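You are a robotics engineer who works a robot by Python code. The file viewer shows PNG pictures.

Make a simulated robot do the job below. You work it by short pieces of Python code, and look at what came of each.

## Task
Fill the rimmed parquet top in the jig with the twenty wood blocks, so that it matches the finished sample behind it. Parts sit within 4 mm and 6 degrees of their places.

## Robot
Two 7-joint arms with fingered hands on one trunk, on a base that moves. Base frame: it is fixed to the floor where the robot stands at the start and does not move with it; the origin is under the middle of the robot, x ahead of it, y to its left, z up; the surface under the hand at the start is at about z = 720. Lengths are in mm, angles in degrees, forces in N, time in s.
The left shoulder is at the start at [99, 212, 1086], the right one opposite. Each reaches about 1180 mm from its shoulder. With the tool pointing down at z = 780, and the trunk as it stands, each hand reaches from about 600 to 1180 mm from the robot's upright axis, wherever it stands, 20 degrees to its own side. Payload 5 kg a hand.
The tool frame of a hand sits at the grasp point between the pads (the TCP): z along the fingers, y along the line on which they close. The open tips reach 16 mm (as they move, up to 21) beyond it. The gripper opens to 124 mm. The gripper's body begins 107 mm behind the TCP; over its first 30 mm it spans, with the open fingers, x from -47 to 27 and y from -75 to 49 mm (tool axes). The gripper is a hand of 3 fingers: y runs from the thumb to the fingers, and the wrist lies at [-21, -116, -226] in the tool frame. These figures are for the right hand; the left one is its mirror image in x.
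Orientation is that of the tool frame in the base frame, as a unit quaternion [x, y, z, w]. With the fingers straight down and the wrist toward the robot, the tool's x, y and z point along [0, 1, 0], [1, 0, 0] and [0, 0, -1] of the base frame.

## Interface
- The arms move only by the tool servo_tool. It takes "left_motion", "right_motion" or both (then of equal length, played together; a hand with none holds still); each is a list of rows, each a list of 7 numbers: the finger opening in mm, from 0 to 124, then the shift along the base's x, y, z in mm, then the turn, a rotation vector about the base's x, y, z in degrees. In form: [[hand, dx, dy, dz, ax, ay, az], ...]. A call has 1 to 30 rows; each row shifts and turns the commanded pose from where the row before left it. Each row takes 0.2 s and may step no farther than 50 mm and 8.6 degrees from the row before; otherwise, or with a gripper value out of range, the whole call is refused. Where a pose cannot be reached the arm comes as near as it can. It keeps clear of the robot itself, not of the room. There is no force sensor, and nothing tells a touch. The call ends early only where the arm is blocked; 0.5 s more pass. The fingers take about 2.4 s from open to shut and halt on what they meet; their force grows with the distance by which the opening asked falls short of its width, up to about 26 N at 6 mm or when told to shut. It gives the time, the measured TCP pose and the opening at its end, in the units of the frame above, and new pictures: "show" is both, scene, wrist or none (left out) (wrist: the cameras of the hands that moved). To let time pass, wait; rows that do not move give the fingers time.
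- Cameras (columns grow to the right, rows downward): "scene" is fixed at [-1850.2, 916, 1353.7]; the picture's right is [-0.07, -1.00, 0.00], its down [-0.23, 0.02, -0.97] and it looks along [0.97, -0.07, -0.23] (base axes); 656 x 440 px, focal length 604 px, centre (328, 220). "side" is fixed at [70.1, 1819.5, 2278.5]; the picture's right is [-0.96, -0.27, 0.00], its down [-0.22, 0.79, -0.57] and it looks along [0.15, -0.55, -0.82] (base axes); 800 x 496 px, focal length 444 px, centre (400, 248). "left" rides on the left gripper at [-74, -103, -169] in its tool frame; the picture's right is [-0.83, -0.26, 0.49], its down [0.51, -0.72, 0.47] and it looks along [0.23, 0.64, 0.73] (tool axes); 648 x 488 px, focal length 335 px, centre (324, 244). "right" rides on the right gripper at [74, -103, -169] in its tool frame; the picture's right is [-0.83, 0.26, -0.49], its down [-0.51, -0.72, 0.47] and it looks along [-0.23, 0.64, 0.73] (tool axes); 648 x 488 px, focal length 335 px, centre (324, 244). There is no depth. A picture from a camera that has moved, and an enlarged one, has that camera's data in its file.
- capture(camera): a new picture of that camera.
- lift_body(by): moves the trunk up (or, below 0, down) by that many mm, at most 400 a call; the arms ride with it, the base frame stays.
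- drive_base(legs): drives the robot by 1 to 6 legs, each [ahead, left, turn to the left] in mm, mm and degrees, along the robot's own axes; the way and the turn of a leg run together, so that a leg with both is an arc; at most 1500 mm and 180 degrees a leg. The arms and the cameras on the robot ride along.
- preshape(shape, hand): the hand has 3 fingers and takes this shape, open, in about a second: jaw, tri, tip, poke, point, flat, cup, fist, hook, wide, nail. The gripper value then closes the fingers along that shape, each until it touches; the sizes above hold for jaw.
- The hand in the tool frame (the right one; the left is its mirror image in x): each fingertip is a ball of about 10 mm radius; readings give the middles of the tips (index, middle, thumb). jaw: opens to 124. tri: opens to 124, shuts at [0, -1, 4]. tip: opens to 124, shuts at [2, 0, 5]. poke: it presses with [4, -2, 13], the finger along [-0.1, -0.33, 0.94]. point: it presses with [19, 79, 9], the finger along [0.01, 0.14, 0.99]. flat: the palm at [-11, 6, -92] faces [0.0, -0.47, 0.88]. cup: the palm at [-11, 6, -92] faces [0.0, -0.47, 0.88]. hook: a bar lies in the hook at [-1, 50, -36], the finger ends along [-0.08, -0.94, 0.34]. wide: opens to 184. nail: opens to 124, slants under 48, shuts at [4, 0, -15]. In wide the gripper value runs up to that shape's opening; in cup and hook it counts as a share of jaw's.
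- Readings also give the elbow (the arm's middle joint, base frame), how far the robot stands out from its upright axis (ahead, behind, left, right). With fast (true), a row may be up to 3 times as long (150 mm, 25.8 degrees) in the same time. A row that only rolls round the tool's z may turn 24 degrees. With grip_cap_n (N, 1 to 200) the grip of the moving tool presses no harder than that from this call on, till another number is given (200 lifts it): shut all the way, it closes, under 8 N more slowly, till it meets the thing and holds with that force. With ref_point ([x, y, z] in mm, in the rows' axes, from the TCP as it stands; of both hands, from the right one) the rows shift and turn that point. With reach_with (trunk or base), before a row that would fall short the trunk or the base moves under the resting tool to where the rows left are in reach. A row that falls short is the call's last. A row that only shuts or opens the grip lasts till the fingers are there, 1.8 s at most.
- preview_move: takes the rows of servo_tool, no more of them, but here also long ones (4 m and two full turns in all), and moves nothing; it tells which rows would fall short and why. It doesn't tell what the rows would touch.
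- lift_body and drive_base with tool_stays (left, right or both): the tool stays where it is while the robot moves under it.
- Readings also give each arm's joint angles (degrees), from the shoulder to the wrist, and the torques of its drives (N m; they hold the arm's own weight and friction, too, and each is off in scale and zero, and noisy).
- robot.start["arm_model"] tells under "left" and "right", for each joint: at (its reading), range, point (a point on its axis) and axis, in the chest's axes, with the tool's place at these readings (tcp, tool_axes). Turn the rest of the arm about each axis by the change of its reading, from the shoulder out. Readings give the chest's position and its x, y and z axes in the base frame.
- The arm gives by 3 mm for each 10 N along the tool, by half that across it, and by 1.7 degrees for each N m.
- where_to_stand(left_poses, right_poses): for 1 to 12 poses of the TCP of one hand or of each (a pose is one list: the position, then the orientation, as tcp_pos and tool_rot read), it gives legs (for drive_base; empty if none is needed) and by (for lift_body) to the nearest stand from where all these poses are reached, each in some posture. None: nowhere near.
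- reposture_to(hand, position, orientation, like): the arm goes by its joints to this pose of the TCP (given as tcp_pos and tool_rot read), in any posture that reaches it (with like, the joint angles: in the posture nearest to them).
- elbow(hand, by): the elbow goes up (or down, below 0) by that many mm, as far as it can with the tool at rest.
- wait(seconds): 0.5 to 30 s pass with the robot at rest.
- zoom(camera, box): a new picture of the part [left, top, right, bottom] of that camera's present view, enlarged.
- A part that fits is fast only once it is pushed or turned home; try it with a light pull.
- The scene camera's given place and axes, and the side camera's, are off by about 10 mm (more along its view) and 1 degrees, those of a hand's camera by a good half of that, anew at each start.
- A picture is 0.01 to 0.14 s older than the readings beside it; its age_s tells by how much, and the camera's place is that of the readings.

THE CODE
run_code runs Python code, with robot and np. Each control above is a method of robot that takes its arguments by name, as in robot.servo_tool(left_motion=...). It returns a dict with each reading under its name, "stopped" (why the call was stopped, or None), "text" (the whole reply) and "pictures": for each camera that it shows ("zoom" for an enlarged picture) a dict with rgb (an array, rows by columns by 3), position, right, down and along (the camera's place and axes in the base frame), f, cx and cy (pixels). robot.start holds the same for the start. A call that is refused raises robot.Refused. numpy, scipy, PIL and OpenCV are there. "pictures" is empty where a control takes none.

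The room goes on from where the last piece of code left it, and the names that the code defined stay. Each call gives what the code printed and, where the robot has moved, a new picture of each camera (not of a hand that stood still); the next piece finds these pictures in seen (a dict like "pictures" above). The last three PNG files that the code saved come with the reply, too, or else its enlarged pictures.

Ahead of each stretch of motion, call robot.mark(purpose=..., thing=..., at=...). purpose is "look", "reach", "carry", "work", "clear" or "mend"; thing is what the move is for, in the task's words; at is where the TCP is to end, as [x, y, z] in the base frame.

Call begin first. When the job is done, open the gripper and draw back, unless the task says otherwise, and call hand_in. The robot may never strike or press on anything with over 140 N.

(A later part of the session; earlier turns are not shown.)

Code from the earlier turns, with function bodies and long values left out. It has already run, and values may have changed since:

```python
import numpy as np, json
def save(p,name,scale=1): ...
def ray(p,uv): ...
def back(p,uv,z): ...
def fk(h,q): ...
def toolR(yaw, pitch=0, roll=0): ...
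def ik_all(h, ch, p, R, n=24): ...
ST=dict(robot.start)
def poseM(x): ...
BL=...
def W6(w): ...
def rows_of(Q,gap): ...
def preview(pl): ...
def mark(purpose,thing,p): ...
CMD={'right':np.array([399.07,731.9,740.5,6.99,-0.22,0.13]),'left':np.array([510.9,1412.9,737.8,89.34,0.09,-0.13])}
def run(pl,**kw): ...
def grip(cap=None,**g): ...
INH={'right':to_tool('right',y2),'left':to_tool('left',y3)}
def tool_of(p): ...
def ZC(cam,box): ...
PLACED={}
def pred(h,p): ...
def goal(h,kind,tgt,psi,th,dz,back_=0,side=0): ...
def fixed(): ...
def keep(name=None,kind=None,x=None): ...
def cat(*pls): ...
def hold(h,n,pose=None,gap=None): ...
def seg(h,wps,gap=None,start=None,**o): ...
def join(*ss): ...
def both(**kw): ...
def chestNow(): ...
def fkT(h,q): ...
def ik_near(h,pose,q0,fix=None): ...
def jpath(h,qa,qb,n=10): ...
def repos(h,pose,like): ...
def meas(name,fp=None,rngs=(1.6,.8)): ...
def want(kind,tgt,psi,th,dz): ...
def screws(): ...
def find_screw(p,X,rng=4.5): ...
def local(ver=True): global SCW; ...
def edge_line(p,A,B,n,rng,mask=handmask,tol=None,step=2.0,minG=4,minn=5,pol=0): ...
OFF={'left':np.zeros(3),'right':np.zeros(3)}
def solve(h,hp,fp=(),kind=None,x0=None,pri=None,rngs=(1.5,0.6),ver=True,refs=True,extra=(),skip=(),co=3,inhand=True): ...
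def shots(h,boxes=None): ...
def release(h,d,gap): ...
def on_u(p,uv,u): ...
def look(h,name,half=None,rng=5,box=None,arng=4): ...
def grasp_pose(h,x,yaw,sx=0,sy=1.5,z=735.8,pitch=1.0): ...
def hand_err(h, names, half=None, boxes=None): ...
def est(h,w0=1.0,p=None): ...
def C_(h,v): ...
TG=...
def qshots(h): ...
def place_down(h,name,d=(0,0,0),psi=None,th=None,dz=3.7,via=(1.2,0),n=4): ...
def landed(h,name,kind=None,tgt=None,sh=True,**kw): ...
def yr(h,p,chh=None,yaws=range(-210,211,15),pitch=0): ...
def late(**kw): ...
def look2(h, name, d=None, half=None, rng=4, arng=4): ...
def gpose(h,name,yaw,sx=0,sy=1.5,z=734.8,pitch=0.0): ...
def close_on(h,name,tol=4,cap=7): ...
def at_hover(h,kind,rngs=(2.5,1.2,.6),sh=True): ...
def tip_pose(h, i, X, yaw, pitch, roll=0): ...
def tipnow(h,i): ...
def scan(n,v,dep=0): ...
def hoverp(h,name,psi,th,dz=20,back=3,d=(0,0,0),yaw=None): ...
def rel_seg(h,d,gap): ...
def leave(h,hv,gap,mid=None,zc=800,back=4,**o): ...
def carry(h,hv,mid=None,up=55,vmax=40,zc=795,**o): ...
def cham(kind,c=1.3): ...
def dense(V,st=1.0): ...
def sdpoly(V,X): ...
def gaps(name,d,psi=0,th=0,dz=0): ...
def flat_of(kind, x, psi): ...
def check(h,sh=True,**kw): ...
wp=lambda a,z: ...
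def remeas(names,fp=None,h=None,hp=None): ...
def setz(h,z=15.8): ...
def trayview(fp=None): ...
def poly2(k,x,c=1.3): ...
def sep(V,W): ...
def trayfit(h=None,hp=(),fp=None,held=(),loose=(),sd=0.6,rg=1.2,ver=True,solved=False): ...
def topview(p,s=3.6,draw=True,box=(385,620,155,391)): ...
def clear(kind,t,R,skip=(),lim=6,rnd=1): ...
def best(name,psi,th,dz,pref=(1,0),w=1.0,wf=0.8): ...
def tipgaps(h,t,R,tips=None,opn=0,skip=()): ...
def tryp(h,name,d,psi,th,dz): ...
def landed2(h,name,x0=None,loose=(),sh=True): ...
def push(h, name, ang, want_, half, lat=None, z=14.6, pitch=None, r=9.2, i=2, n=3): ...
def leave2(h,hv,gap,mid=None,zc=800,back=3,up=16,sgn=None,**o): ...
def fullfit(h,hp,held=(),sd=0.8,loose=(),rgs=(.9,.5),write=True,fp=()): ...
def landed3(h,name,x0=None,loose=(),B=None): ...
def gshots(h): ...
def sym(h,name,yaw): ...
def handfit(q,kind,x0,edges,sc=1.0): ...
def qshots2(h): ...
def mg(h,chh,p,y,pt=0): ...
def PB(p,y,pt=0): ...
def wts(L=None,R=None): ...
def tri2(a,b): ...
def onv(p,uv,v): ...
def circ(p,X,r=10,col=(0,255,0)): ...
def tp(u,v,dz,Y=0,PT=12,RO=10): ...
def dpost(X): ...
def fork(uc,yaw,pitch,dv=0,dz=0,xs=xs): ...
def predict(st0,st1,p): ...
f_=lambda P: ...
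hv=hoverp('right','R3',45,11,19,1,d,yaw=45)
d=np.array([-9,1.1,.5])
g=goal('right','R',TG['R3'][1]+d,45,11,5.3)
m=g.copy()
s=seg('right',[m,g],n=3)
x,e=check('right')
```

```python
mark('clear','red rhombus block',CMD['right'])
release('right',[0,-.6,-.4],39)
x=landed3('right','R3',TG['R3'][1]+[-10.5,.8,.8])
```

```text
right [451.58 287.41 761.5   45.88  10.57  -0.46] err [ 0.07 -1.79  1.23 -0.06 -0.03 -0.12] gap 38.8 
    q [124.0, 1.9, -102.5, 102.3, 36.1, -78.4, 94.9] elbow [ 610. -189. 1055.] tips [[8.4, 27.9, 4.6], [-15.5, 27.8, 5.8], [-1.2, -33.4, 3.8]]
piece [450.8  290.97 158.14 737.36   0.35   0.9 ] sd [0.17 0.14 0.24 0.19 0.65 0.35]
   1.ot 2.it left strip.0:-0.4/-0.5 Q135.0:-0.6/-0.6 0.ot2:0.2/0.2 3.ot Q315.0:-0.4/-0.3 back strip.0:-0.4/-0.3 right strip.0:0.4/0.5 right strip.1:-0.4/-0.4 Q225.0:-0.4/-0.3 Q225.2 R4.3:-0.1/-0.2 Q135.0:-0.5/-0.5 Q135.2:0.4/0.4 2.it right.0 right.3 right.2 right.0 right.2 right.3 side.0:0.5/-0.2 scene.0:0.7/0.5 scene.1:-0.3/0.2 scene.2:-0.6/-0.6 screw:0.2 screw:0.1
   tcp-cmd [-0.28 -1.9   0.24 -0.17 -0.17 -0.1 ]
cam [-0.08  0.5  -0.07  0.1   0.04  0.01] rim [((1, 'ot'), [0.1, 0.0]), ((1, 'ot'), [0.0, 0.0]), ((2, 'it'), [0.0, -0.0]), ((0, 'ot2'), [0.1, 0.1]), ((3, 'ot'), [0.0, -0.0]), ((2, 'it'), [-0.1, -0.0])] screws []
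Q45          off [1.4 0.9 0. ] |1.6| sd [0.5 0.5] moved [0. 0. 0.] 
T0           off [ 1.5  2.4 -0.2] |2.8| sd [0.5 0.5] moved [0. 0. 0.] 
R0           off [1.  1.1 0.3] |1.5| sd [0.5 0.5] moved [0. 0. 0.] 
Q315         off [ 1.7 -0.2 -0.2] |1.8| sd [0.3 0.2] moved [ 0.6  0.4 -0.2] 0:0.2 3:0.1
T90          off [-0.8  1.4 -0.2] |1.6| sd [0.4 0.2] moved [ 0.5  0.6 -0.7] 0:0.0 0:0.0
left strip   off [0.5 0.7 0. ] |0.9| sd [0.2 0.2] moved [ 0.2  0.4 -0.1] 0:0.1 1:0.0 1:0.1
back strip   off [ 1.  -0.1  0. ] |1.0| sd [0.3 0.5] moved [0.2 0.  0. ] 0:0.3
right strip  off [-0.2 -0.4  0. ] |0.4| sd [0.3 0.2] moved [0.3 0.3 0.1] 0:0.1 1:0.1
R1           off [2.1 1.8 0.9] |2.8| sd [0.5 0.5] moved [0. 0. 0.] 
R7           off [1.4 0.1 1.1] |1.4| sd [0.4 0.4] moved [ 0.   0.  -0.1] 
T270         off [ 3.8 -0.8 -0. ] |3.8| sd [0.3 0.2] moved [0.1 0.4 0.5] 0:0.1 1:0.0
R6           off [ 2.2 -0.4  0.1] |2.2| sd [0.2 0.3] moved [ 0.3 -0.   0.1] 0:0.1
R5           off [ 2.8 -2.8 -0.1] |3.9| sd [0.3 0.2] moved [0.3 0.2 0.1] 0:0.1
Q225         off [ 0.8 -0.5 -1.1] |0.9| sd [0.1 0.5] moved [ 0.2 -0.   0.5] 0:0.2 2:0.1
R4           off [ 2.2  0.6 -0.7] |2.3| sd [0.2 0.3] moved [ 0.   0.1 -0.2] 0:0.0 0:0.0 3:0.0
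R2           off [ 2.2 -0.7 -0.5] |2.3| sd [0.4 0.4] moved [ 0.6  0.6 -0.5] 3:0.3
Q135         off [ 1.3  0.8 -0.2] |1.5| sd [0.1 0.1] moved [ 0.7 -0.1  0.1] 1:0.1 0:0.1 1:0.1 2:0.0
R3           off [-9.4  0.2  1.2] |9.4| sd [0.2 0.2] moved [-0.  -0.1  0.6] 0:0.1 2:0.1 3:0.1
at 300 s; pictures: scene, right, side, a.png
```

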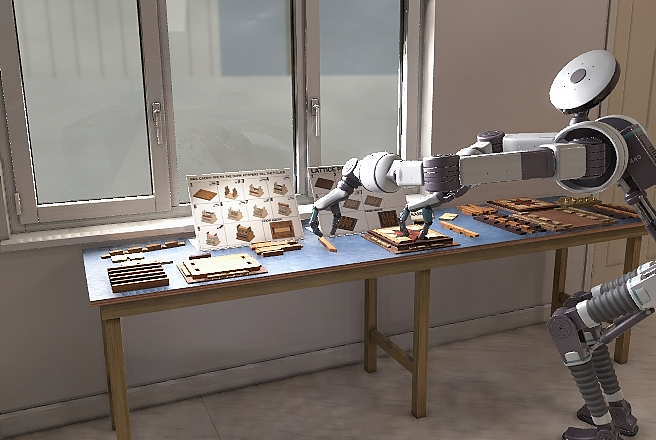

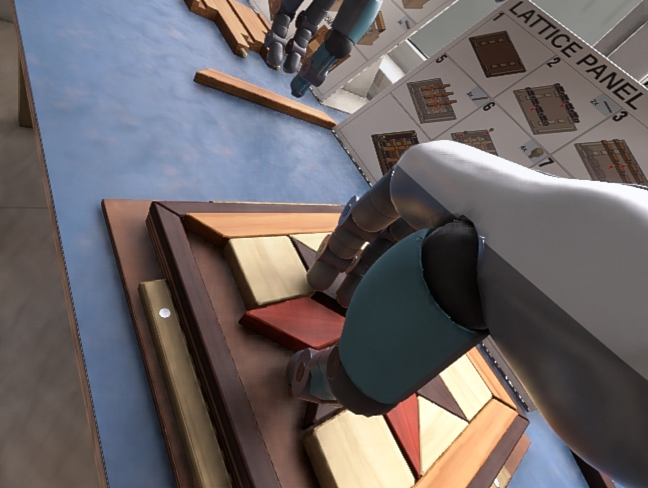

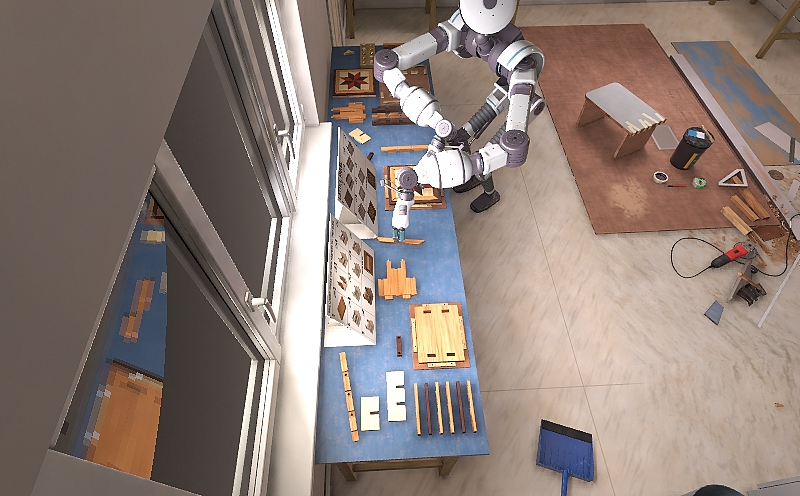

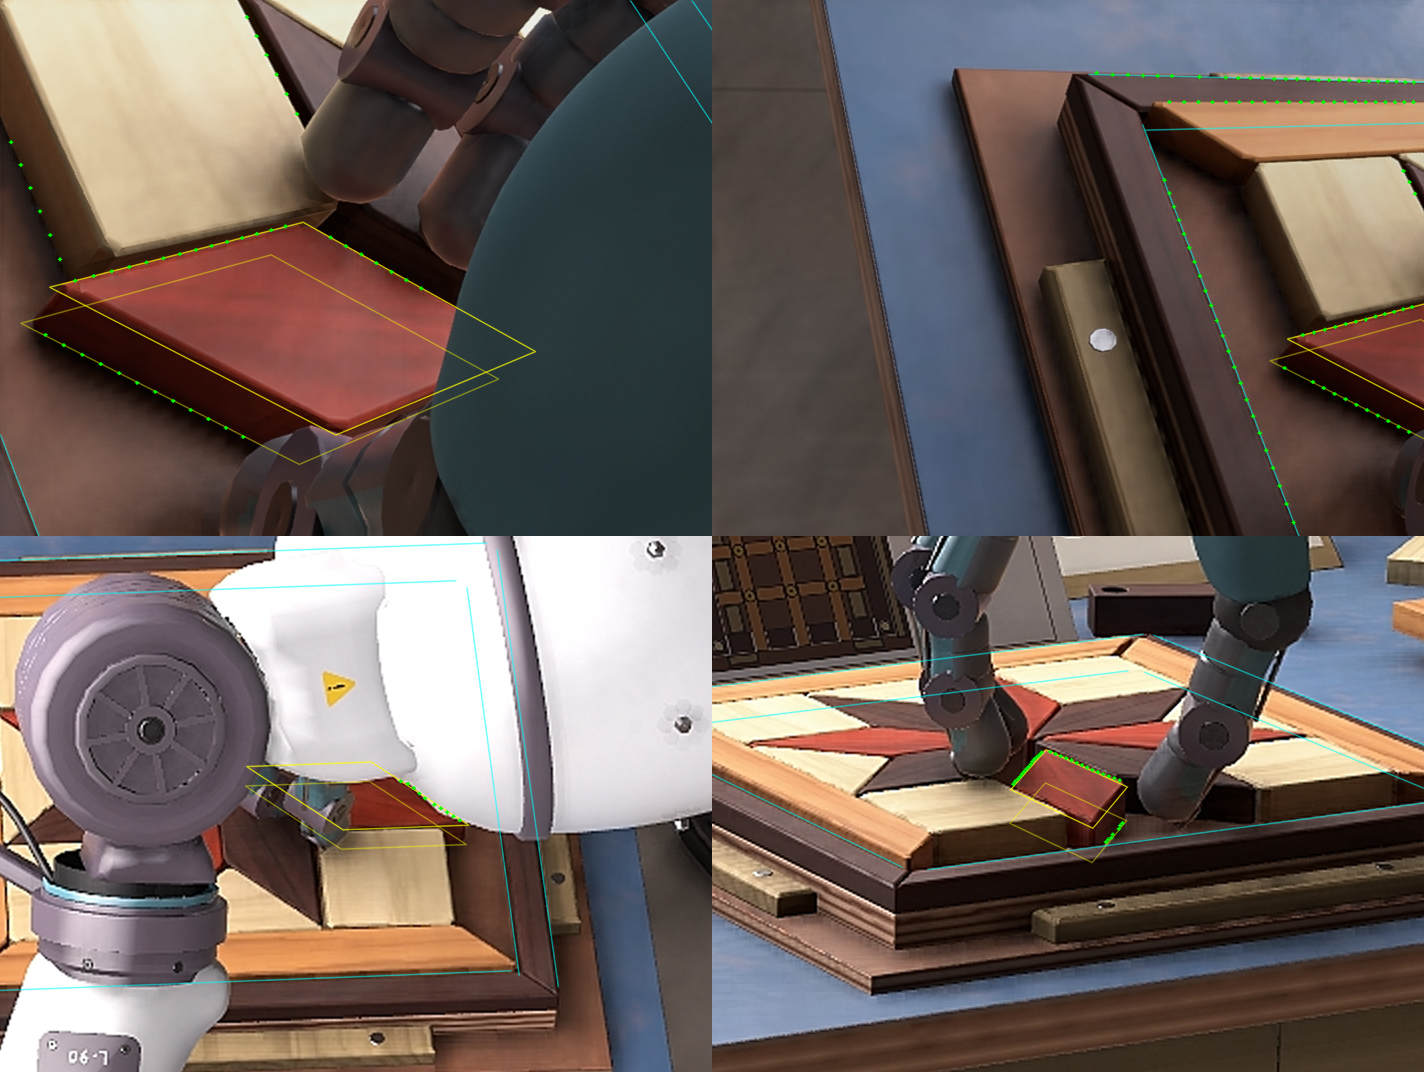

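```python
ST['right_fingertips'][2]=[0.,-31.5,3.8]
s=push('right','R3',225,np.array([.9,1.1]),17.3,lat=-3.5,n=5);print(s[0].round(1))
mark('work','red rhombus block',s[0][-1]);run({'right':s})
x=landed3('right','R3',TG['R3'][1]+[.7,1,.3],loose=['R2'])
```

```text
ball now [430.2 265.5 751. ] from side 15.1 along 3.3
[[451.5 289.2 760.3  45.9  10.6  -0.3]
 [451.2 291.1 760.5  45.9  10.6  -0.3]
 [452.  294.8 761.   45.9  10.6  -0.1]
 [456.3 298.  761.3  45.9  10.6  -0. ]
 [459.5 298.8 761.3  45.9  10.6   0. ]
 [461.1 299.1 761.3  45.9  10.6   0. ]]
right [460.73 297.81 762.    45.86  10.44   0.11] err [-0.41 -1.3   0.68 -0.08 -0.16  0.11] gap 38.5 
    q [123.7, 1.9, -101.9, 100.4, 36.5, -77.0, 93.5] elbow [ 609. -191. 1053.] tips [[8.7, 28.9, 5.5], [-15.5, 29.0, 5.1], [0.8, -30.5, 3.6]]
piece [462.56 292.5  157.43 737.43   1.03   0.27] sd [0.96 0.87 0.42 0.23 1.21 0.46]
   1.ot 2.it left strip.0:-0.0/-0.2 left strip.1 Q135.0:-0.3/-0.2 0.ot2 3.ot Q315.0 back strip.0:-0.4/-0.3 right strip.0 right strip.1 Q225.0 R4.0:-0.6/-0.4 R4.3 Q135.0:-0.3/-0.1 2.it Q135.2:0.4/0.4 right.0 right.0 side.0 scene.0:0.7/0.7 scene.1 screw:0.1 screw:0.1
   tcp-cmd [-0.3  -2.25 -0.   -0.26 -0.35 -0.06]
cam [ 0.08  0.21 -0.06  0.04 -0.01 -0.01] rim [((1, 'ot'), [0.1, 0.0]), ((1, 'ot'), [-0.0, -0.0]), ((2, 'it'), [0.0, -0.0]), ((0, 'ot2'), [0.0, 0.1]), ((2, 'it'), [-0.1, -0.1])] screws [[-0.1, -0.1]]
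Q45          off [1.4 0.9 0. ] |1.6| sd [0.5 0.5] moved [ 0.  0. -0.] 
T0           off [ 1.5  2.4 -0.2] |2.8| sd [0.5 0.5] moved [0. 0. 0.] 
R0           off [1.  1.1 0.3] |1.5| sd [0.5 0.5] moved [0. 0. 0.] 
Q315         off [ 1.9 -0.  -0.2] |1.9| sd [0.2 0.2] moved [ 0.2  0.1 -0.1] 0:0.1 3:0.0
T90          off [0.  1.6 0.1] |1.6| sd [0.3 0.1] moved [0.8 0.2 0.3] 0:0.1
left strip   off [ 0.5  0.8 -0. ] |0.9| sd [0.2 0.2] moved [-0.   0.1 -0. ] 0:0.1 1:0.0 1:0.0
back strip   off [ 1.1 -0.1  0. ] |1.1| sd [0.2 0.5] moved [ 0.1 -0.  -0. ] 0:0.3
right strip  off [-0.2 -0.3  0.1] |0.4| sd [0.5 0.2] moved [-0.   0.1  0. ] 0:0.1
R1           off [2.1 1.8 0.9] |2.8| sd [0.5 0.5] moved [ 0.  0. -0.] 
R7           off [1.4 0.1 1. ] |1.4| sd [0.4 0.4] moved [ 0.  0. -0.] 
T270         off [ 3.7 -0.7  0.1] |3.8| sd [0.3 0.2] moved [-0.   0.2  0.1] 0:0.0 1:0.0
R6           off [ 2.2 -0.3  0.2] |2.2| sd [0.2 0.3] moved [0.  0.1 0. ] 0:0.1
R5           off [ 2.8 -2.7 -0.1] |3.9| sd [0.3 0.3] moved [0.  0.1 0. ] 0:0.0
Q225         off [ 0.9 -0.5 -1.1] |1.0| sd [0.2 0.5] moved [ 0.1 -0.  -0. ] 0:0.0
R4           off [ 2.4  0.8 -0.6] |2.5| sd [0.2 0.2] moved [0.2 0.2 0.1] 0:0.0 0:0.1 3:0.0
R2           off [2.9 0.  0.3] |2.9| sd [0.5 0.5] moved [0.7 0.8 0.8] 3:0.1
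Q135         off [1.5 1.4 0.2] |2.0| sd [0.1 0.2] moved [0.2 0.6 0.4] 0:0.1 1:0.1 2:0.1
R3           off [2.2 2.  0.2] |2.9| sd [0.2 0.2] moved [-0.3  0.1  0.4] 0:0.0 2:0.1 3:0.1 0:0.0
at 302 s; pictures: scene, right, side, a.png
```

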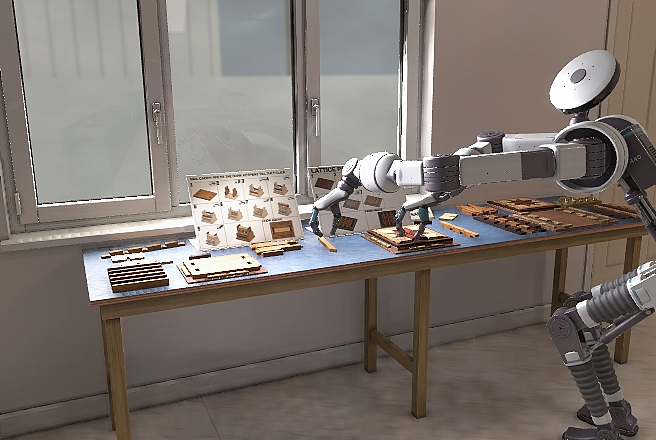

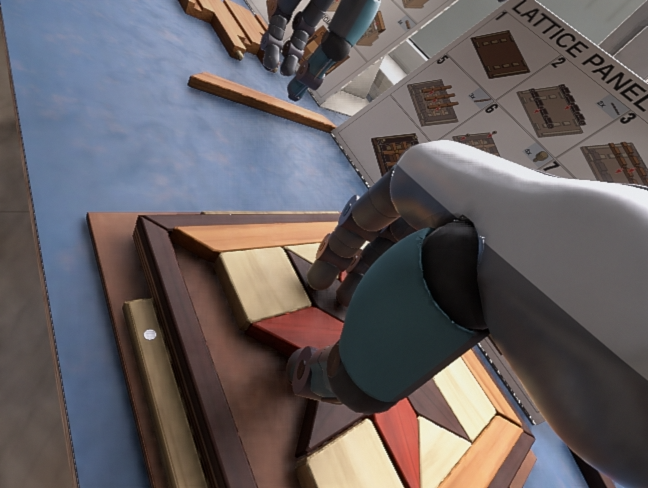

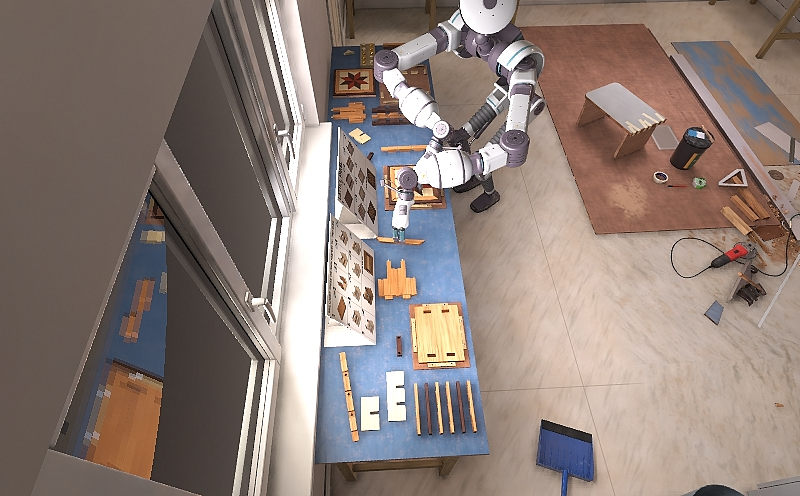

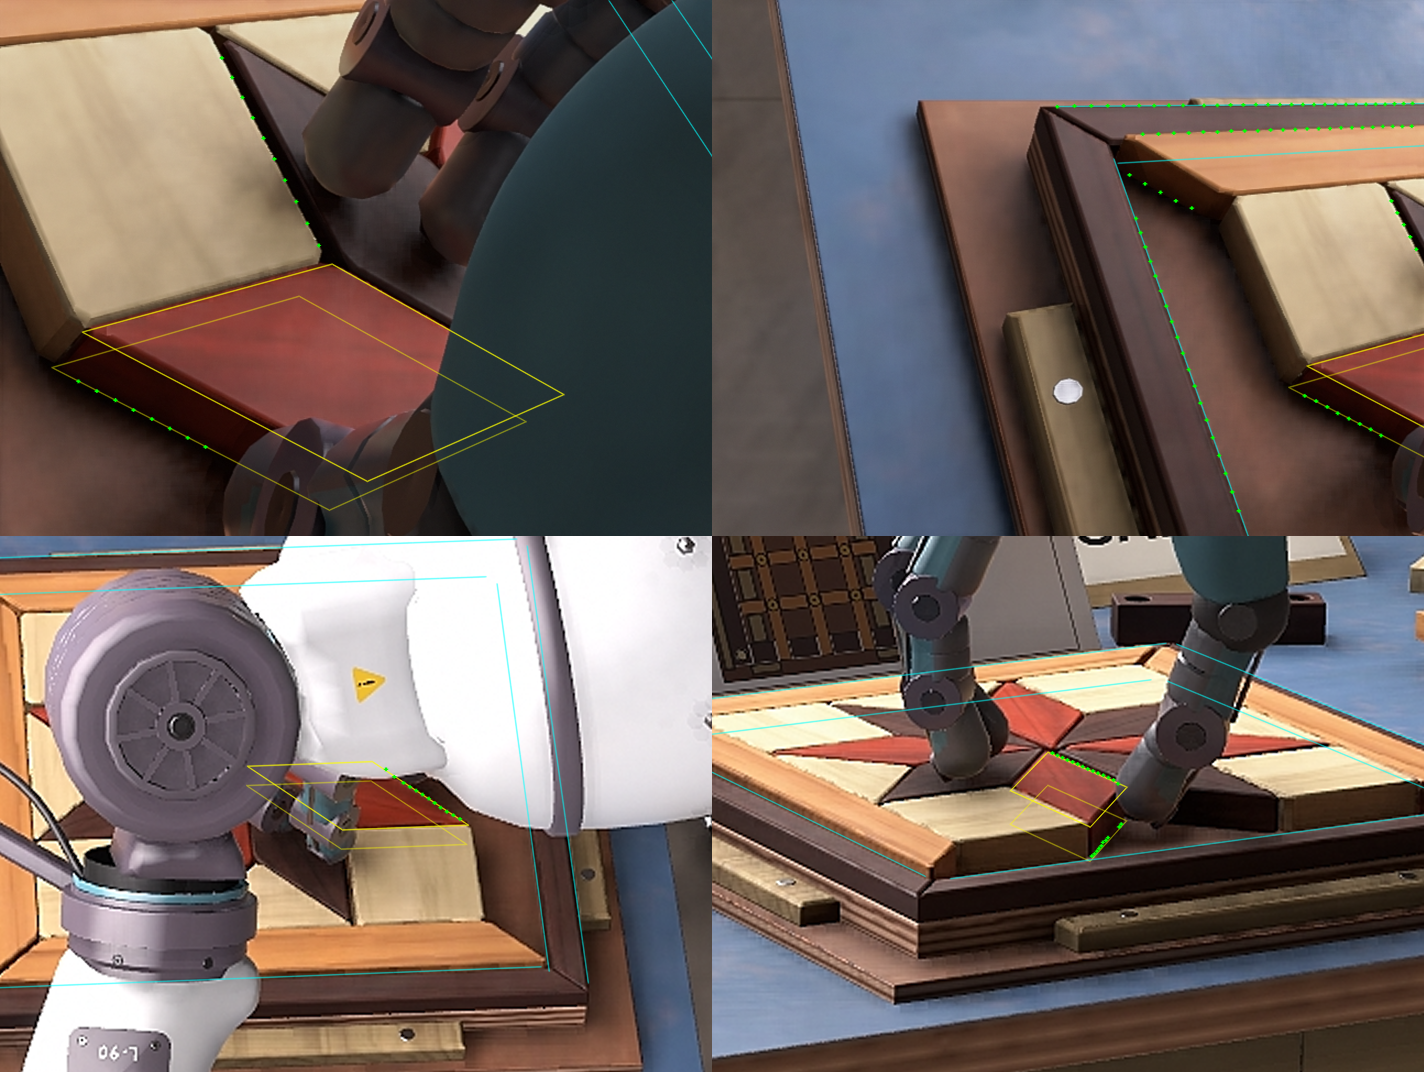

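```python
pw=ZC('scene',[150,320,400,440]);save(pw,'a.png');pd_=ZC('side',[300,0,380,50]);save(pd_,'b.png')
ch=chestNow()
def wristinfo(h,p,yaw,seed=None):
    for m,q,el in ik_all(h,ch,p,toolR(yaw)):
        P_,R_,pts,axs=fk(h,q);w=ch[1]@pts[5]+ch[0];a=ch[1]@axs[5]
        print(yaw,round(m),q.round(),'elbow',el.round(),'wrist',w.round(),'axis',a.round(2),'max u',round(w[0]+52*np.sqrt(1-a[0]**2)+58*abs(a[0])))
for y in (101,93): wristinfo('right',[824,-856,735],y)
print(ST['right_joint angles'])
```

```text
101 26 [  87.   92.  -73.   53.  138.  -89. -117.] elbow [ 456. -849. 1079.] wrist [ 867. -965.  960.] axis [-0.32 -0.78 -0.53] max u 935
101 26 [  91.   92.  -77.   53.  138.  -89. -117.] elbow [ 456. -849. 1078.] wrist [ 867. -965.  960.] axis [-0.32 -0.78 -0.53] max u 935
101 25 [  84.   92.  -69.   53.  139.  -89. -118.] elbow [ 457. -849. 1080.] wrist [ 867. -965.  960.] axis [-0.32 -0.78 -0.53] max u 935
101 25 [  78.   92.  -64.   53.  139.  -89. -118.] elbow [ 457. -848. 1081.] wrist [ 867. -965.  960.] axis [-0.32 -0.78 -0.53] max u 935
101 19 [  11.   82.   21.   53.  121.  -96. -112.] elbow [ 443. -852. 1022.] wrist [ 867. -965.  960.] axis [-0.22 -0.8  -0.56] max u 931
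101 19 [  12.   82.   21.   53.  121.  -96. -112.] elbow [ 443. -852. 1021.] wrist [ 867. -965.  960.] axis [-0.22 -0.8  -0.56] max u 931
93 34 [ -2. 113. -34.  56.  13.  78.  43.] elbow [ 534. -770. 1196.] wrist [ 851. -970.  960.] axis [0.7  0.58 0.41] max u 929
93 24 [ 100.   94.  -86.   56.  140.  -84. -111.] elbow [ 441. -858. 1083.] wrist [ 851. -970.  960.] axis [-0.32 -0.76 -0.56] max u 919
93 23 [  99.   94.  -85.   56.  141.  -84. -111.] elbow [ 441. -858. 1084.] wrist [ 851. -970.  960.] axis [-0.32 -0.76 -0.56] max u 919
93 23 [  95.   94.  -81.   56.  141.  -84. -111.] elbow [ 442. -858. 1086.] wrist [ 851. -970.  960.] axis [-0.33 -0.76 -0.56] max u 919
93 22 [   4.   79.   32.   56.  119.  -93. -104.] elbow [ 425. -860. 1008.] wrist [ 851. -970.  960.] axis [-0.19 -0.79 -0.58] max u 914
93 22 [   5.   79.   32.   56.  118.  -93. -103.] elbow [ 425. -860. 1006.] wrist [ 851. -970.  960.] axis [-0.19 -0.79 -0.59] max u 914
[123.7, 1.9, -101.9, 100.4, 36.5, -77.0, 93.5]
at 302 s; pictures: a.png, b.png
```

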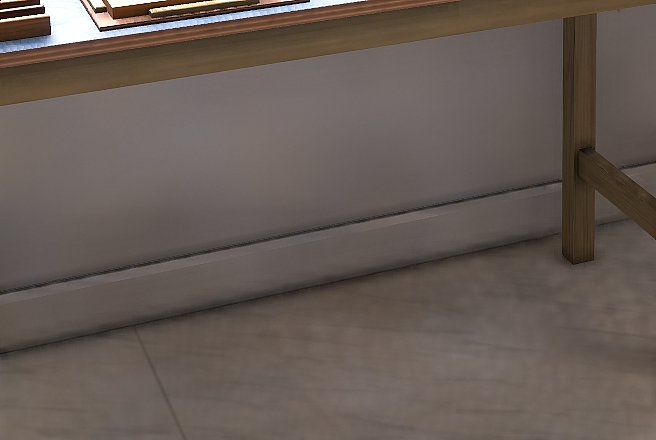

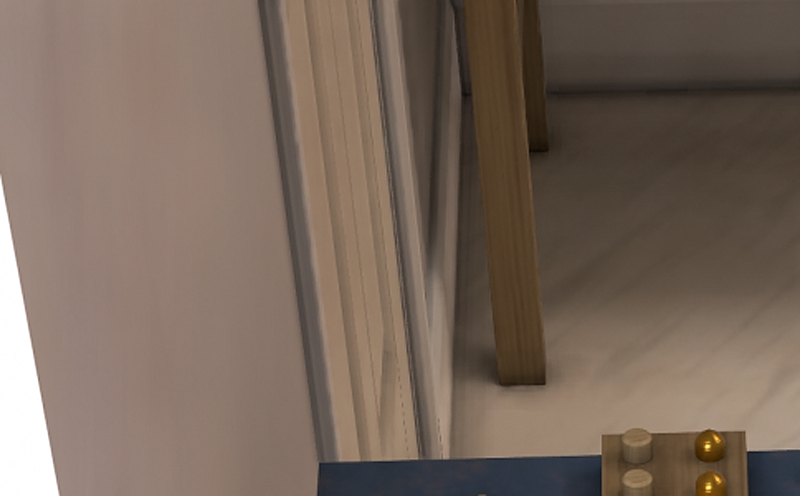

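```python
for uv in ((5,352),(140,326),(400,268),(555,234)): print('skirting foot',back(pw,np.array(uv,float),0).round())
print('leg foot',back(pw,np.array([572,264.]),0).round(),back(pw,np.array([562,258.]),0).round(),back(pw,np.array([594,261.]),0).round())
pS=ZC('scene',[520,60,656,260]);save(pS,'a.png')
def onu(p,uv,u): r=ray(p,np.array(uv,float));return p['position']+r*(u-p['position'][0])/r[0]
for u in (930,945,960): print(u,'door edge (side cam)',onu(pd_,(260,0),u).round(),onu(pd_,(318,455),u).round())
print('side floor/wall',back(pd_,np.array([455,450.]),0).round(),back(pd_,np.array([462,100.]),0).round())
```

```text
skirting foot [ 947. 1240.    0.]
skirting foot [ 937. 1024.    0.]
skirting foot [944. 561.   0.]
skirting foot [947. 253.   0.]
leg foot [831. 278.   0.] [858. 284.   0.] [825. 237.   0.]
930 door edge (side cam) [ 930. -912. 1009.] [ 930. -901.  740.]
945 door edge (side cam) [  945. -1048.   943.] [  945. -1037.   660.]
960 door edge (side cam) [  960. -1185.   877.] [  960. -1173.   579.]
side floor/wall [  942. -2156.     0.] [  947. -2784.     0.]
at 302 s; pictures: a.png
```

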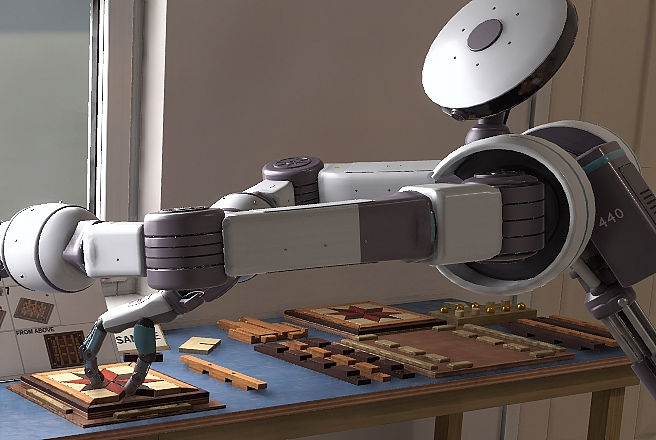

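```python
sc=ZC('scene',[0,0,656,440]);print('switch',onu(sc,(572,95),955).round(),'door',onu(sc,(632,150),955).round())
est('left',2);x=look('left','S2',box=[200,230,520,420],rng=5,arng=2);save(look.im,'a.png')
gl=gpose('left','S2',x[2]+180,-3.5,1.2);gl[2]=733.6;print(gl,CMD['left'])
OFF['right']=np.array([0.,-1.5,.8])
g=gpose('right','T4',101.1,0,1.2);hv=g+W6([0,0,33])
sr=leave2('right',hv,44,mid=[[590,90,812,56,7,0],[725,-190,815,70,4,0],[790,-520,818,86,2,0]],zc=805,vmax=48);print(len(sr[1]));print(sr[0].round(0)[::2])
preview({'right':sr});r=robot.preview_move(right_motion=rows_of(np.vstack([sr[0][:-1:2],sr[0][-1:]]),44));print(r['text'][:400])
```

```text
switch [ 955. -956. 1240.] door [  955. -1432.   929.]
S [584.17 590.07 -97.53 719.64   0.     0.  ] [(0, 49, 50, 0.06), (1, 11, 11, 0.01), (2, 51, 51, 0.1), (3, 1, 2, 0.33)]
   moved [ 0.51  0.04 -0.04]
[589.07 590.93 733.6   82.47   0.     0.  ] [588.25 589.97 772.    82.51   0.     0.  ]
29
[[ 461.  299.  761.   46.   11.    0.]
 [ 465.  288.  790.   46.   10.    0.]
 [ 506.  222.  809.   50.    9.    0.]
 [ 557.  141.  811.   54.    8.    0.]
 [ 604.   57.  812.   58.    7.    0.]
 [ 647.  -29.  813.   62.    6.    0.]
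 [ 687. -116.  814.   66.    5.    0.]
 [ 719. -206.  815.   71.    4.    0.]
 [ 745. -298.  816.   75.    3.    0.]
 [ 765. -392.  817.   80.    3.    0.]
 [ 781. -487.  816.   84.    2.    0.]
 [ 795. -581.  815.   89.    2.    0.]
 [ 806. -677.  811.   94.    1.    0.]
 [ 816. -771.  802.   98.    0.    0.]
 [ 823. -843.  777.  101.    0.    0.]]
29 rows: every row is in reach
right fingertips at the last pose, as now bent (base frame): [[1034.0, -522.0, 763.0], [1056.0, -509.0, 763.0], [1072.0, -569.0, 764.0]]
every row is in reach
right fingertips at the last pose, as now bent (base frame): [[1034.0, -522.0, 763.0], [1055.0, -510.0, 763.0], [1072.0, -570.0, 764.0]]
at 302 s; pictures: scene, side, a.png
```

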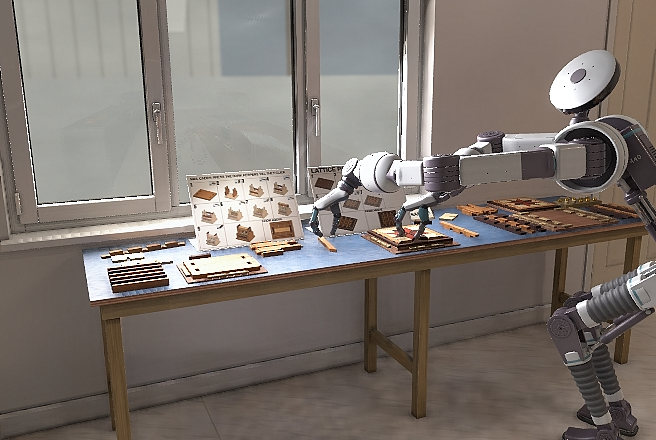

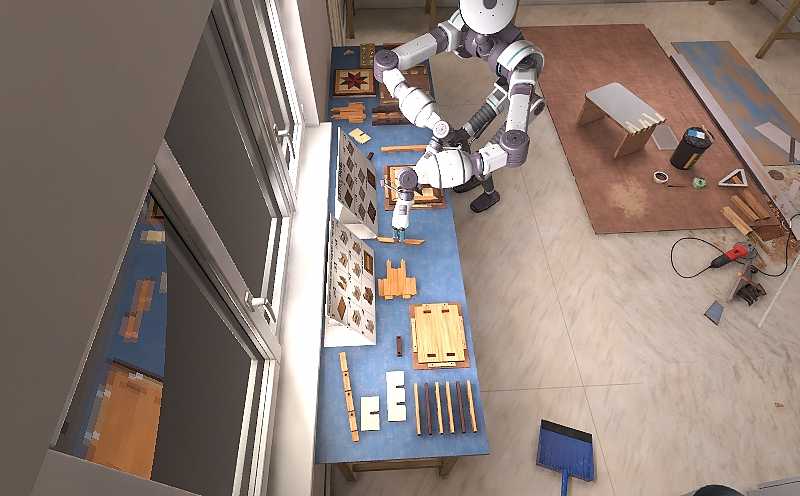

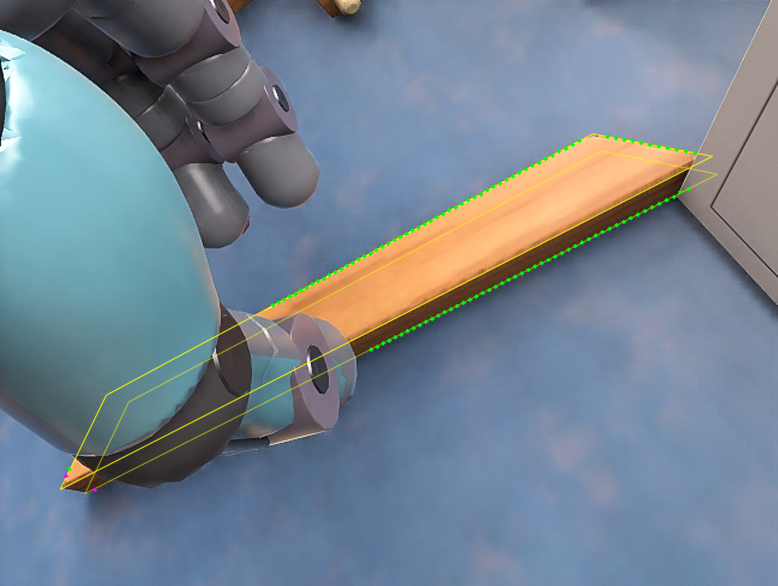

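```python
gl=gpose('left','S2',BL['S2'][1][2]+180,-3.5,1.8);gl[2]=733.5
sl=seg('left',[gl+W6([0,0,12]),gl],n=5);pl=late(left=sl,right=sr)
mark('reach','last light triangle and last border strip',g);run(pl)
print(est('right',.3),est('left',.5),CMD['left'][:3]+OFF['left']);x=look('right','T4');im=look.im
x=look('left','S2',box=[200,230,520,420],rng=3,arng=2);save(np.hstack([np.clip((im/255.)**.6*300,0,255).astype(np.uint8),look.im]),'a.png');save(ZC('side',[310,0,410,62]),'b.png')
```

```text
left [588.63 591.97 736.3   82.29   0.03   0.34] err [-0.52  0.44  2.8  -0.18  0.03  0.34] gap 30.1 
    q [118.1, 48.7, -92.0, 70.1, 50.3, -73.5, 83.3] elbow [ 128.  387. 1035.] tips [[-7.5, 25.3, 4.5], [14.9, 24.5, 4.6], [-0.1, -27.4, 4.1]]
right [ 823.09 -856.89  768.8   100.81    0.36    0.02] err [-1.09 -3.89  1.8  -0.29  0.36  0.02] gap 43.0 
    q [138.9, 92.9, -115.4, 53.8, 131.6, -94.0, -113.3] elbow [ 446. -854. 1069.] tips [[9.5, 32.0, 5.1], [-15.6, 31.3, 4.6], [-0.6, -32.9, 4.3]]
[-0.63 -3.46  1.56] [-0.99  0.36  1.86] [588.16 591.89 735.36]
T [ 823.68 -854.87  101.04  719.64    0.      0.  ] [(0, 28, 28, 0.06), (1, 20, 20, 0.03), (2, 10, 11, 0.09)]
   moved [-0.73  0.81 -0.1 ]
S [583.65 589.12 -97.55 719.64   0.     0.  ] [(0, 52, 53, 0.03), (1, 11, 11, 0.0), (2, 40, 40, 0.07)]
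   moved [-0.51 -0.95 -0.02]
at 308 s; pictures: scene, right, left, side, a.png, b.png
```

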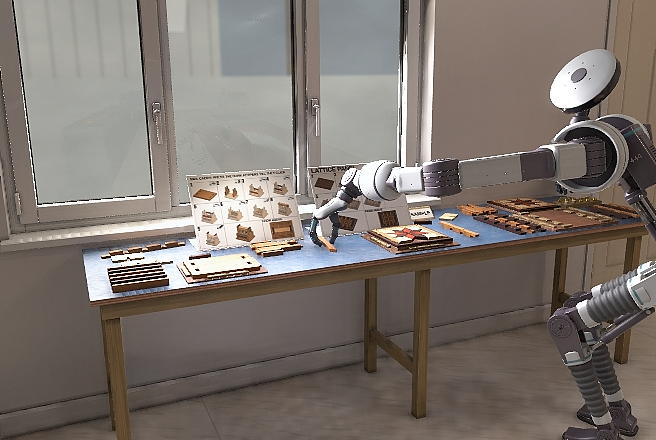

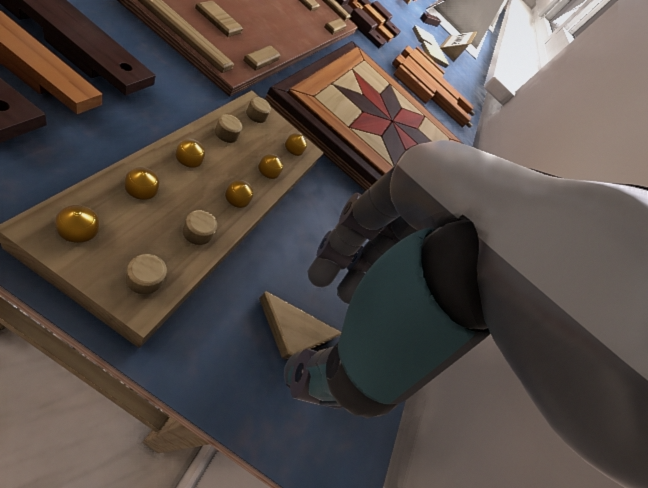

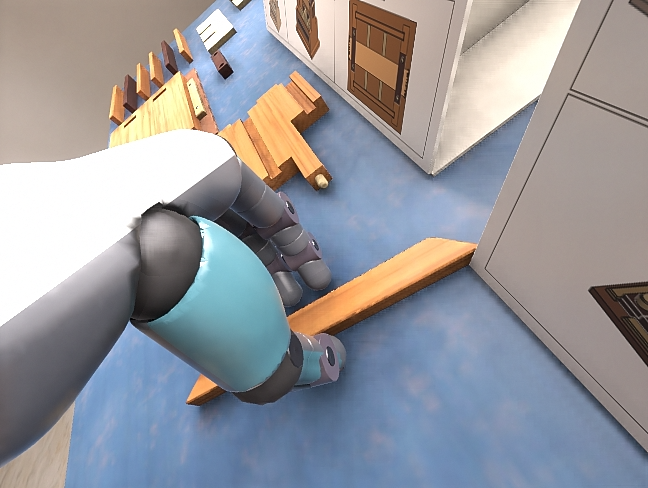

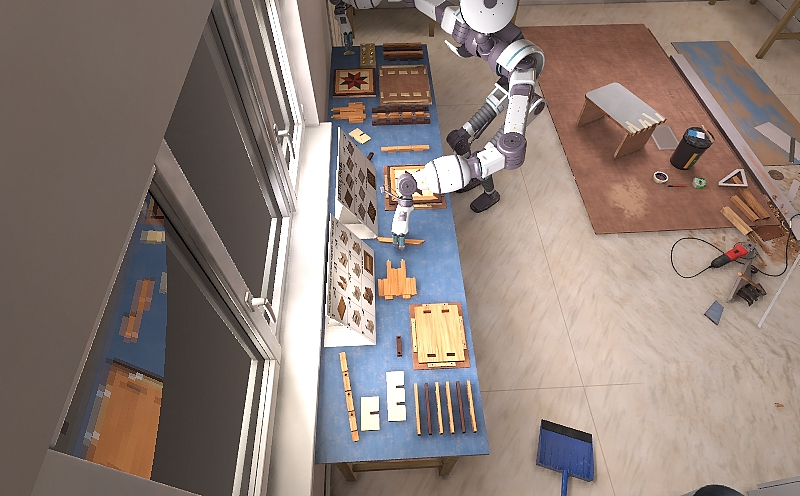

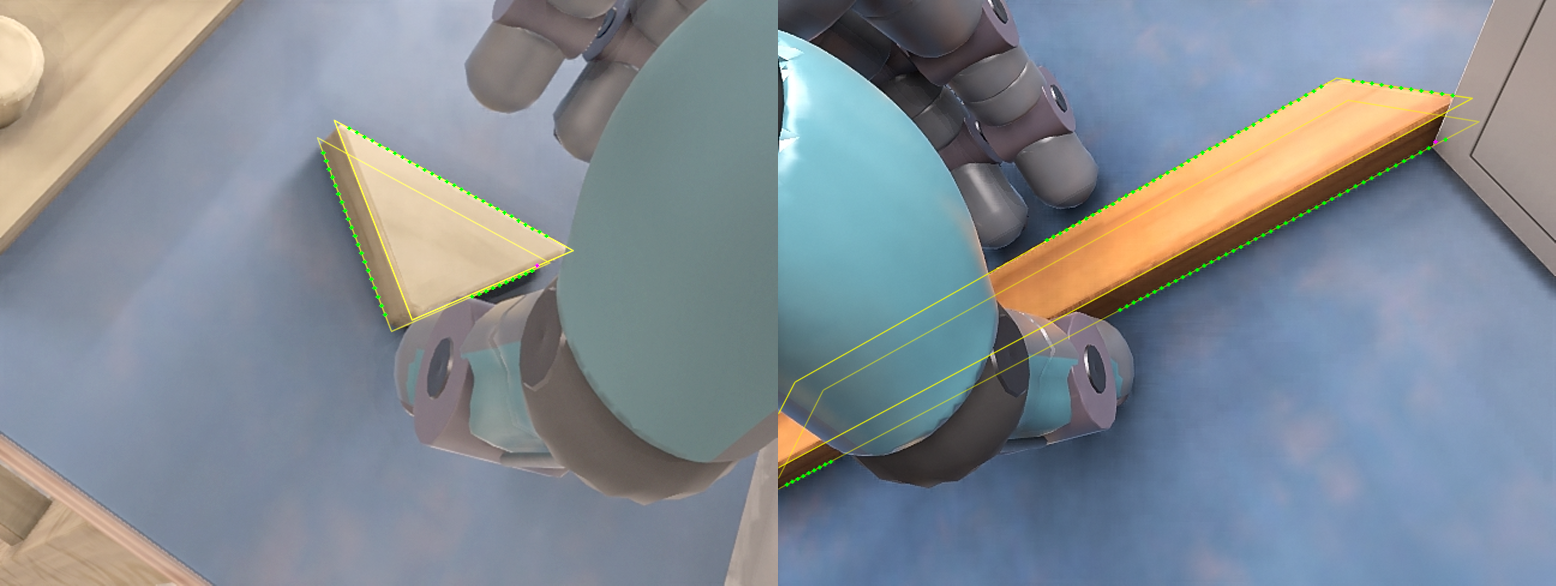

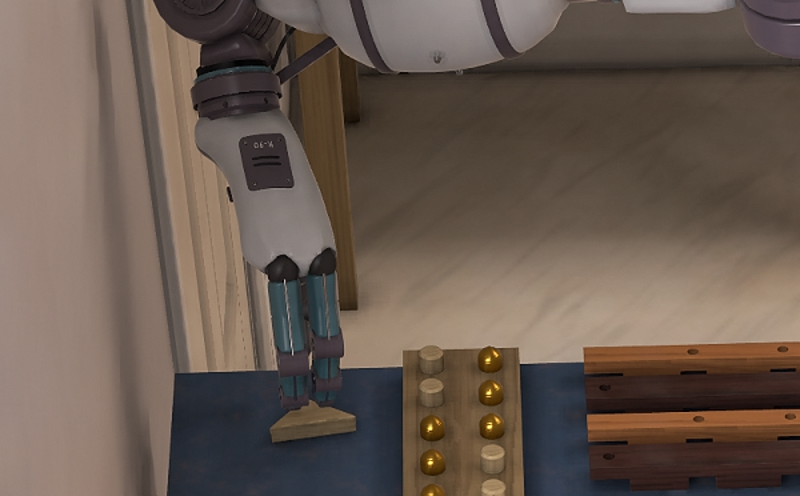

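```python
g=gpose('right','T4',BL['T4'][1][2],0.1,1.0);g[2]=734.2-OFF['right'][2]
gl=CMD['left']+W6([-.5,-1.3,-.5])
sr=seg('right',[g+W6([0,0,12]),g],n=5);sl=join(seg('left',[gl],n=2),hold('left',3,gl));print(g)
mark('reach','last light triangle and last border strip',g);run(both(left=sl,right=sr));print(est('right',.5),CMD['right'][:3]+OFF['right'])
x=look('right','T4',rng=3);t,R=CMD['right'][:3]+OFF['right'],toolR(*CMD['right'][3:]);print('rel',(R.T@(poseM(x)[0]-t)).round(2),x[2]-CMD['right'][3]);im=look.im
est('left',1);x=look('left','S2',box=[200,230,520,420],rng=3,arng=2);t,R=CMD['left'][:3]+OFF['left'],toolR(*CMD['left'][3:]);print('rel',(R.T@(poseM(x)[0]-t)).round(2),x[2]+180-CMD['left'][3])
save(np.hstack([np.clip((im/255.)**.6*300,0,255).astype(np.uint8),look.im]),'a.png')
```

```text
[ 824.01 -850.45  732.64  101.04    0.      0.  ]
left [588.36 590.26 736.3   82.29   0.23  -0.02] err [-0.29  0.03  3.3  -0.18  0.23 -0.02] gap 30.9 
    q [118.0, 49.0, -91.9, 70.7, 50.0, -73.5, 83.7] elbow [ 125.  388. 1034.] tips [[-9.2, 25.1, 5.1], [14.9, 24.5, 4.6], [-0.3, -25.7, 3.4]]
right [ 824.76 -853.55  737.3   100.7     0.03    0.11] err [ 0.74 -3.1   4.66 -0.35  0.03  0.11] gap 43.0 
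    q [135.1, 91.5, -118.0, 52.9, 135.6, -90.3, -116.2] elbow [ 452. -847. 1068.] tips [[9.5, 32.0, 5.1], [-15.6, 31.3, 4.6], [-0.6, -32.9, 4.3]]
[ 0.61 -3.19  3.45] [ 824.62 -853.64  736.09]
T [ 823.98 -855.06  101.1   719.64    0.      0.  ] [(0, 20, 20, 0.1), (1, 20, 20, 0.04), (2, 9, 11, 0.07)]
   moved [ 0.3  -0.19  0.06]
rel [ 0.91 -1.28 16.45] 0.05541268188535753
S [584.56 588.87 -97.45 719.64   0.     0.  ] [(0, 52, 52, 0.05), (1, 11, 11, -0.0), (2, 38, 40, 0.13)]
   moved [ 0.91 -0.25  0.1 ]
rel [ 3.17 -2.01 15.98] 0.079802930493031
at 309 s; pictures: scene, right, side, a.png
```

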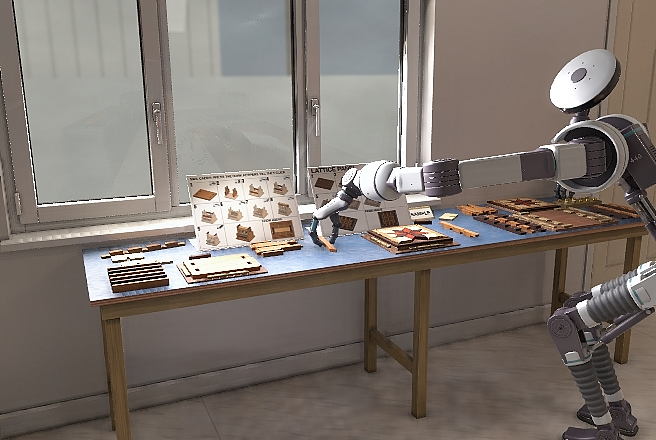

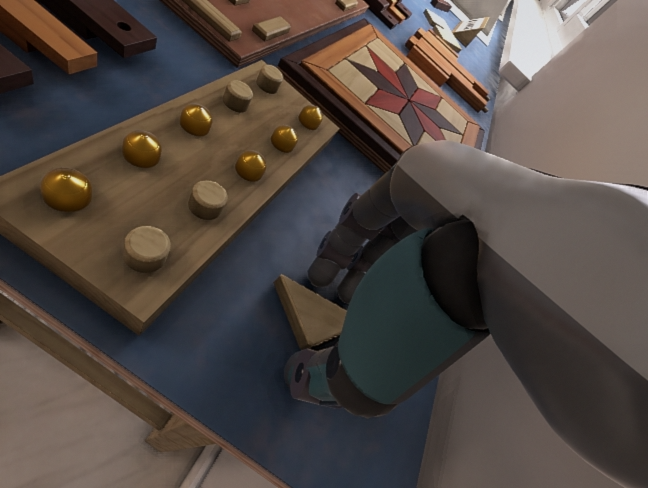

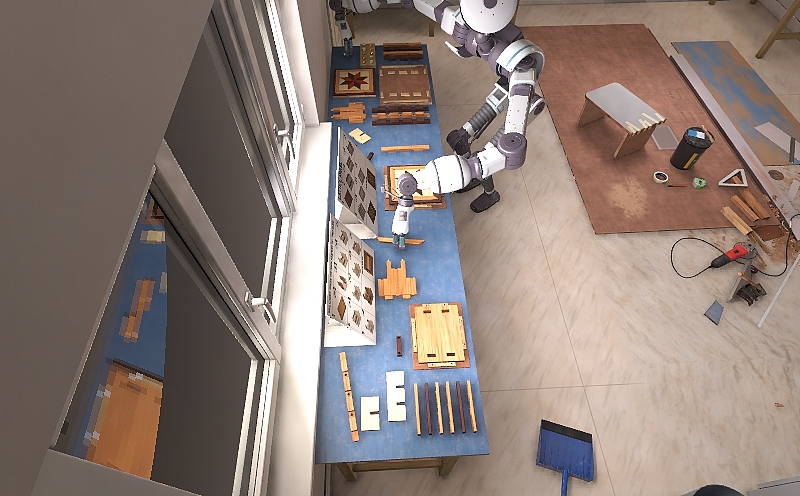

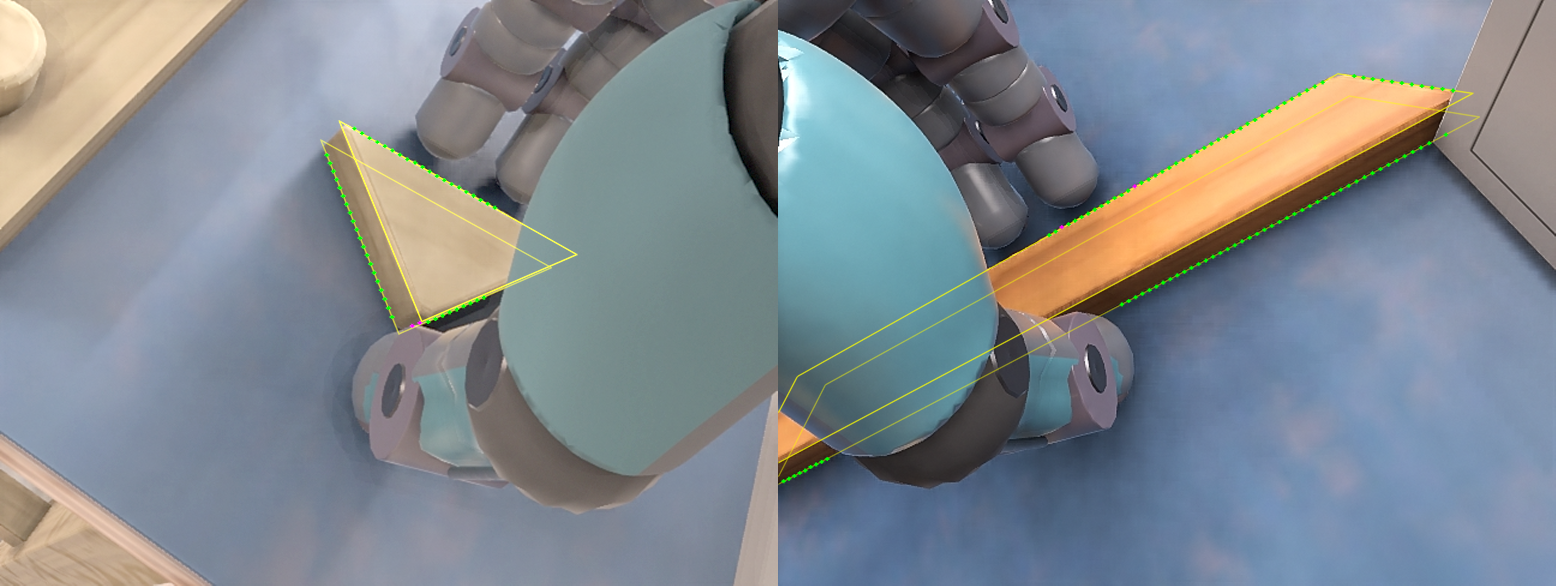

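```python
grip(cap=7,left=0,right=0)
for h,nm,kw in (('right','T4',dict(rng=4,arng=6)),('left','S2',dict(box=[200,230,520,420],rng=3,arng=2))):
    x=look(h,nm,**kw);t,R=CMD[h][:3]+OFF[h],toolR(*CMD[h][3:]);tp_,Rp=poseM(x);INH[h]=(R.T@(tp_-t),R.T@Rp);print(h,'in hand',INH[h][0].round(2),(x[2]-CMD[h][3]+90)%180-90)
    if h=='right': im=look.im
save(np.hstack([np.clip((im/255.)**.6*300,0,255).astype(np.uint8),look.im]),'a.png')
```

```text
left [587.94 589.03 736.5   82.29  -0.1    0.13] err [-0.71 -1.2   3.5  -0.18 -0.1   0.13] gap 12.8 
    q [118.1, 49.0, -91.8, 70.7, 50.4, -73.7, 83.5] elbow [ 125.  388. 1034.] tips [[-9.0, 17.7, 5.0], [15.1, 17.1, 5.1], [0.5, -22.9, 5.7]]
right [ 824.02 -855.09  735.4   100.92   -0.33    0.09] err [ 0.01 -4.64  2.76 -0.13 -0.33  0.09] gap 32.3 
    q [135.2, 91.6, -117.9, 53.1, 135.2, -90.2, -116.1] elbow [ 452. -848. 1067.] tips [[8.6, 26.0, 5.4], [-15.8, 23.9, 5.2], [0.4, -28.0, 4.1]]
T [ 823.72 -855.74   99.32  719.64    0.      0.  ] [(0, 9, 9, -0.06), (1, 19, 19, -0.02), (2, 5, 5, -0.02)]
   moved [-0.26 -0.67 -1.78]
right in hand [ 1.29 -1.89 16.45] -1.7244241367272366
S [584.59 586.55 -96.58 719.64   0.     0.  ] [(0, 52, 53, 0.01), (1, 10, 11, -0.01), (2, 33, 33, 0.04)]
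   moved [ 0.02 -2.33  0.87]
left in hand [ 2.85 -4.32 15.98] 0.9478343587624636
at 310 s; pictures: scene, right, left, side, a.png
```

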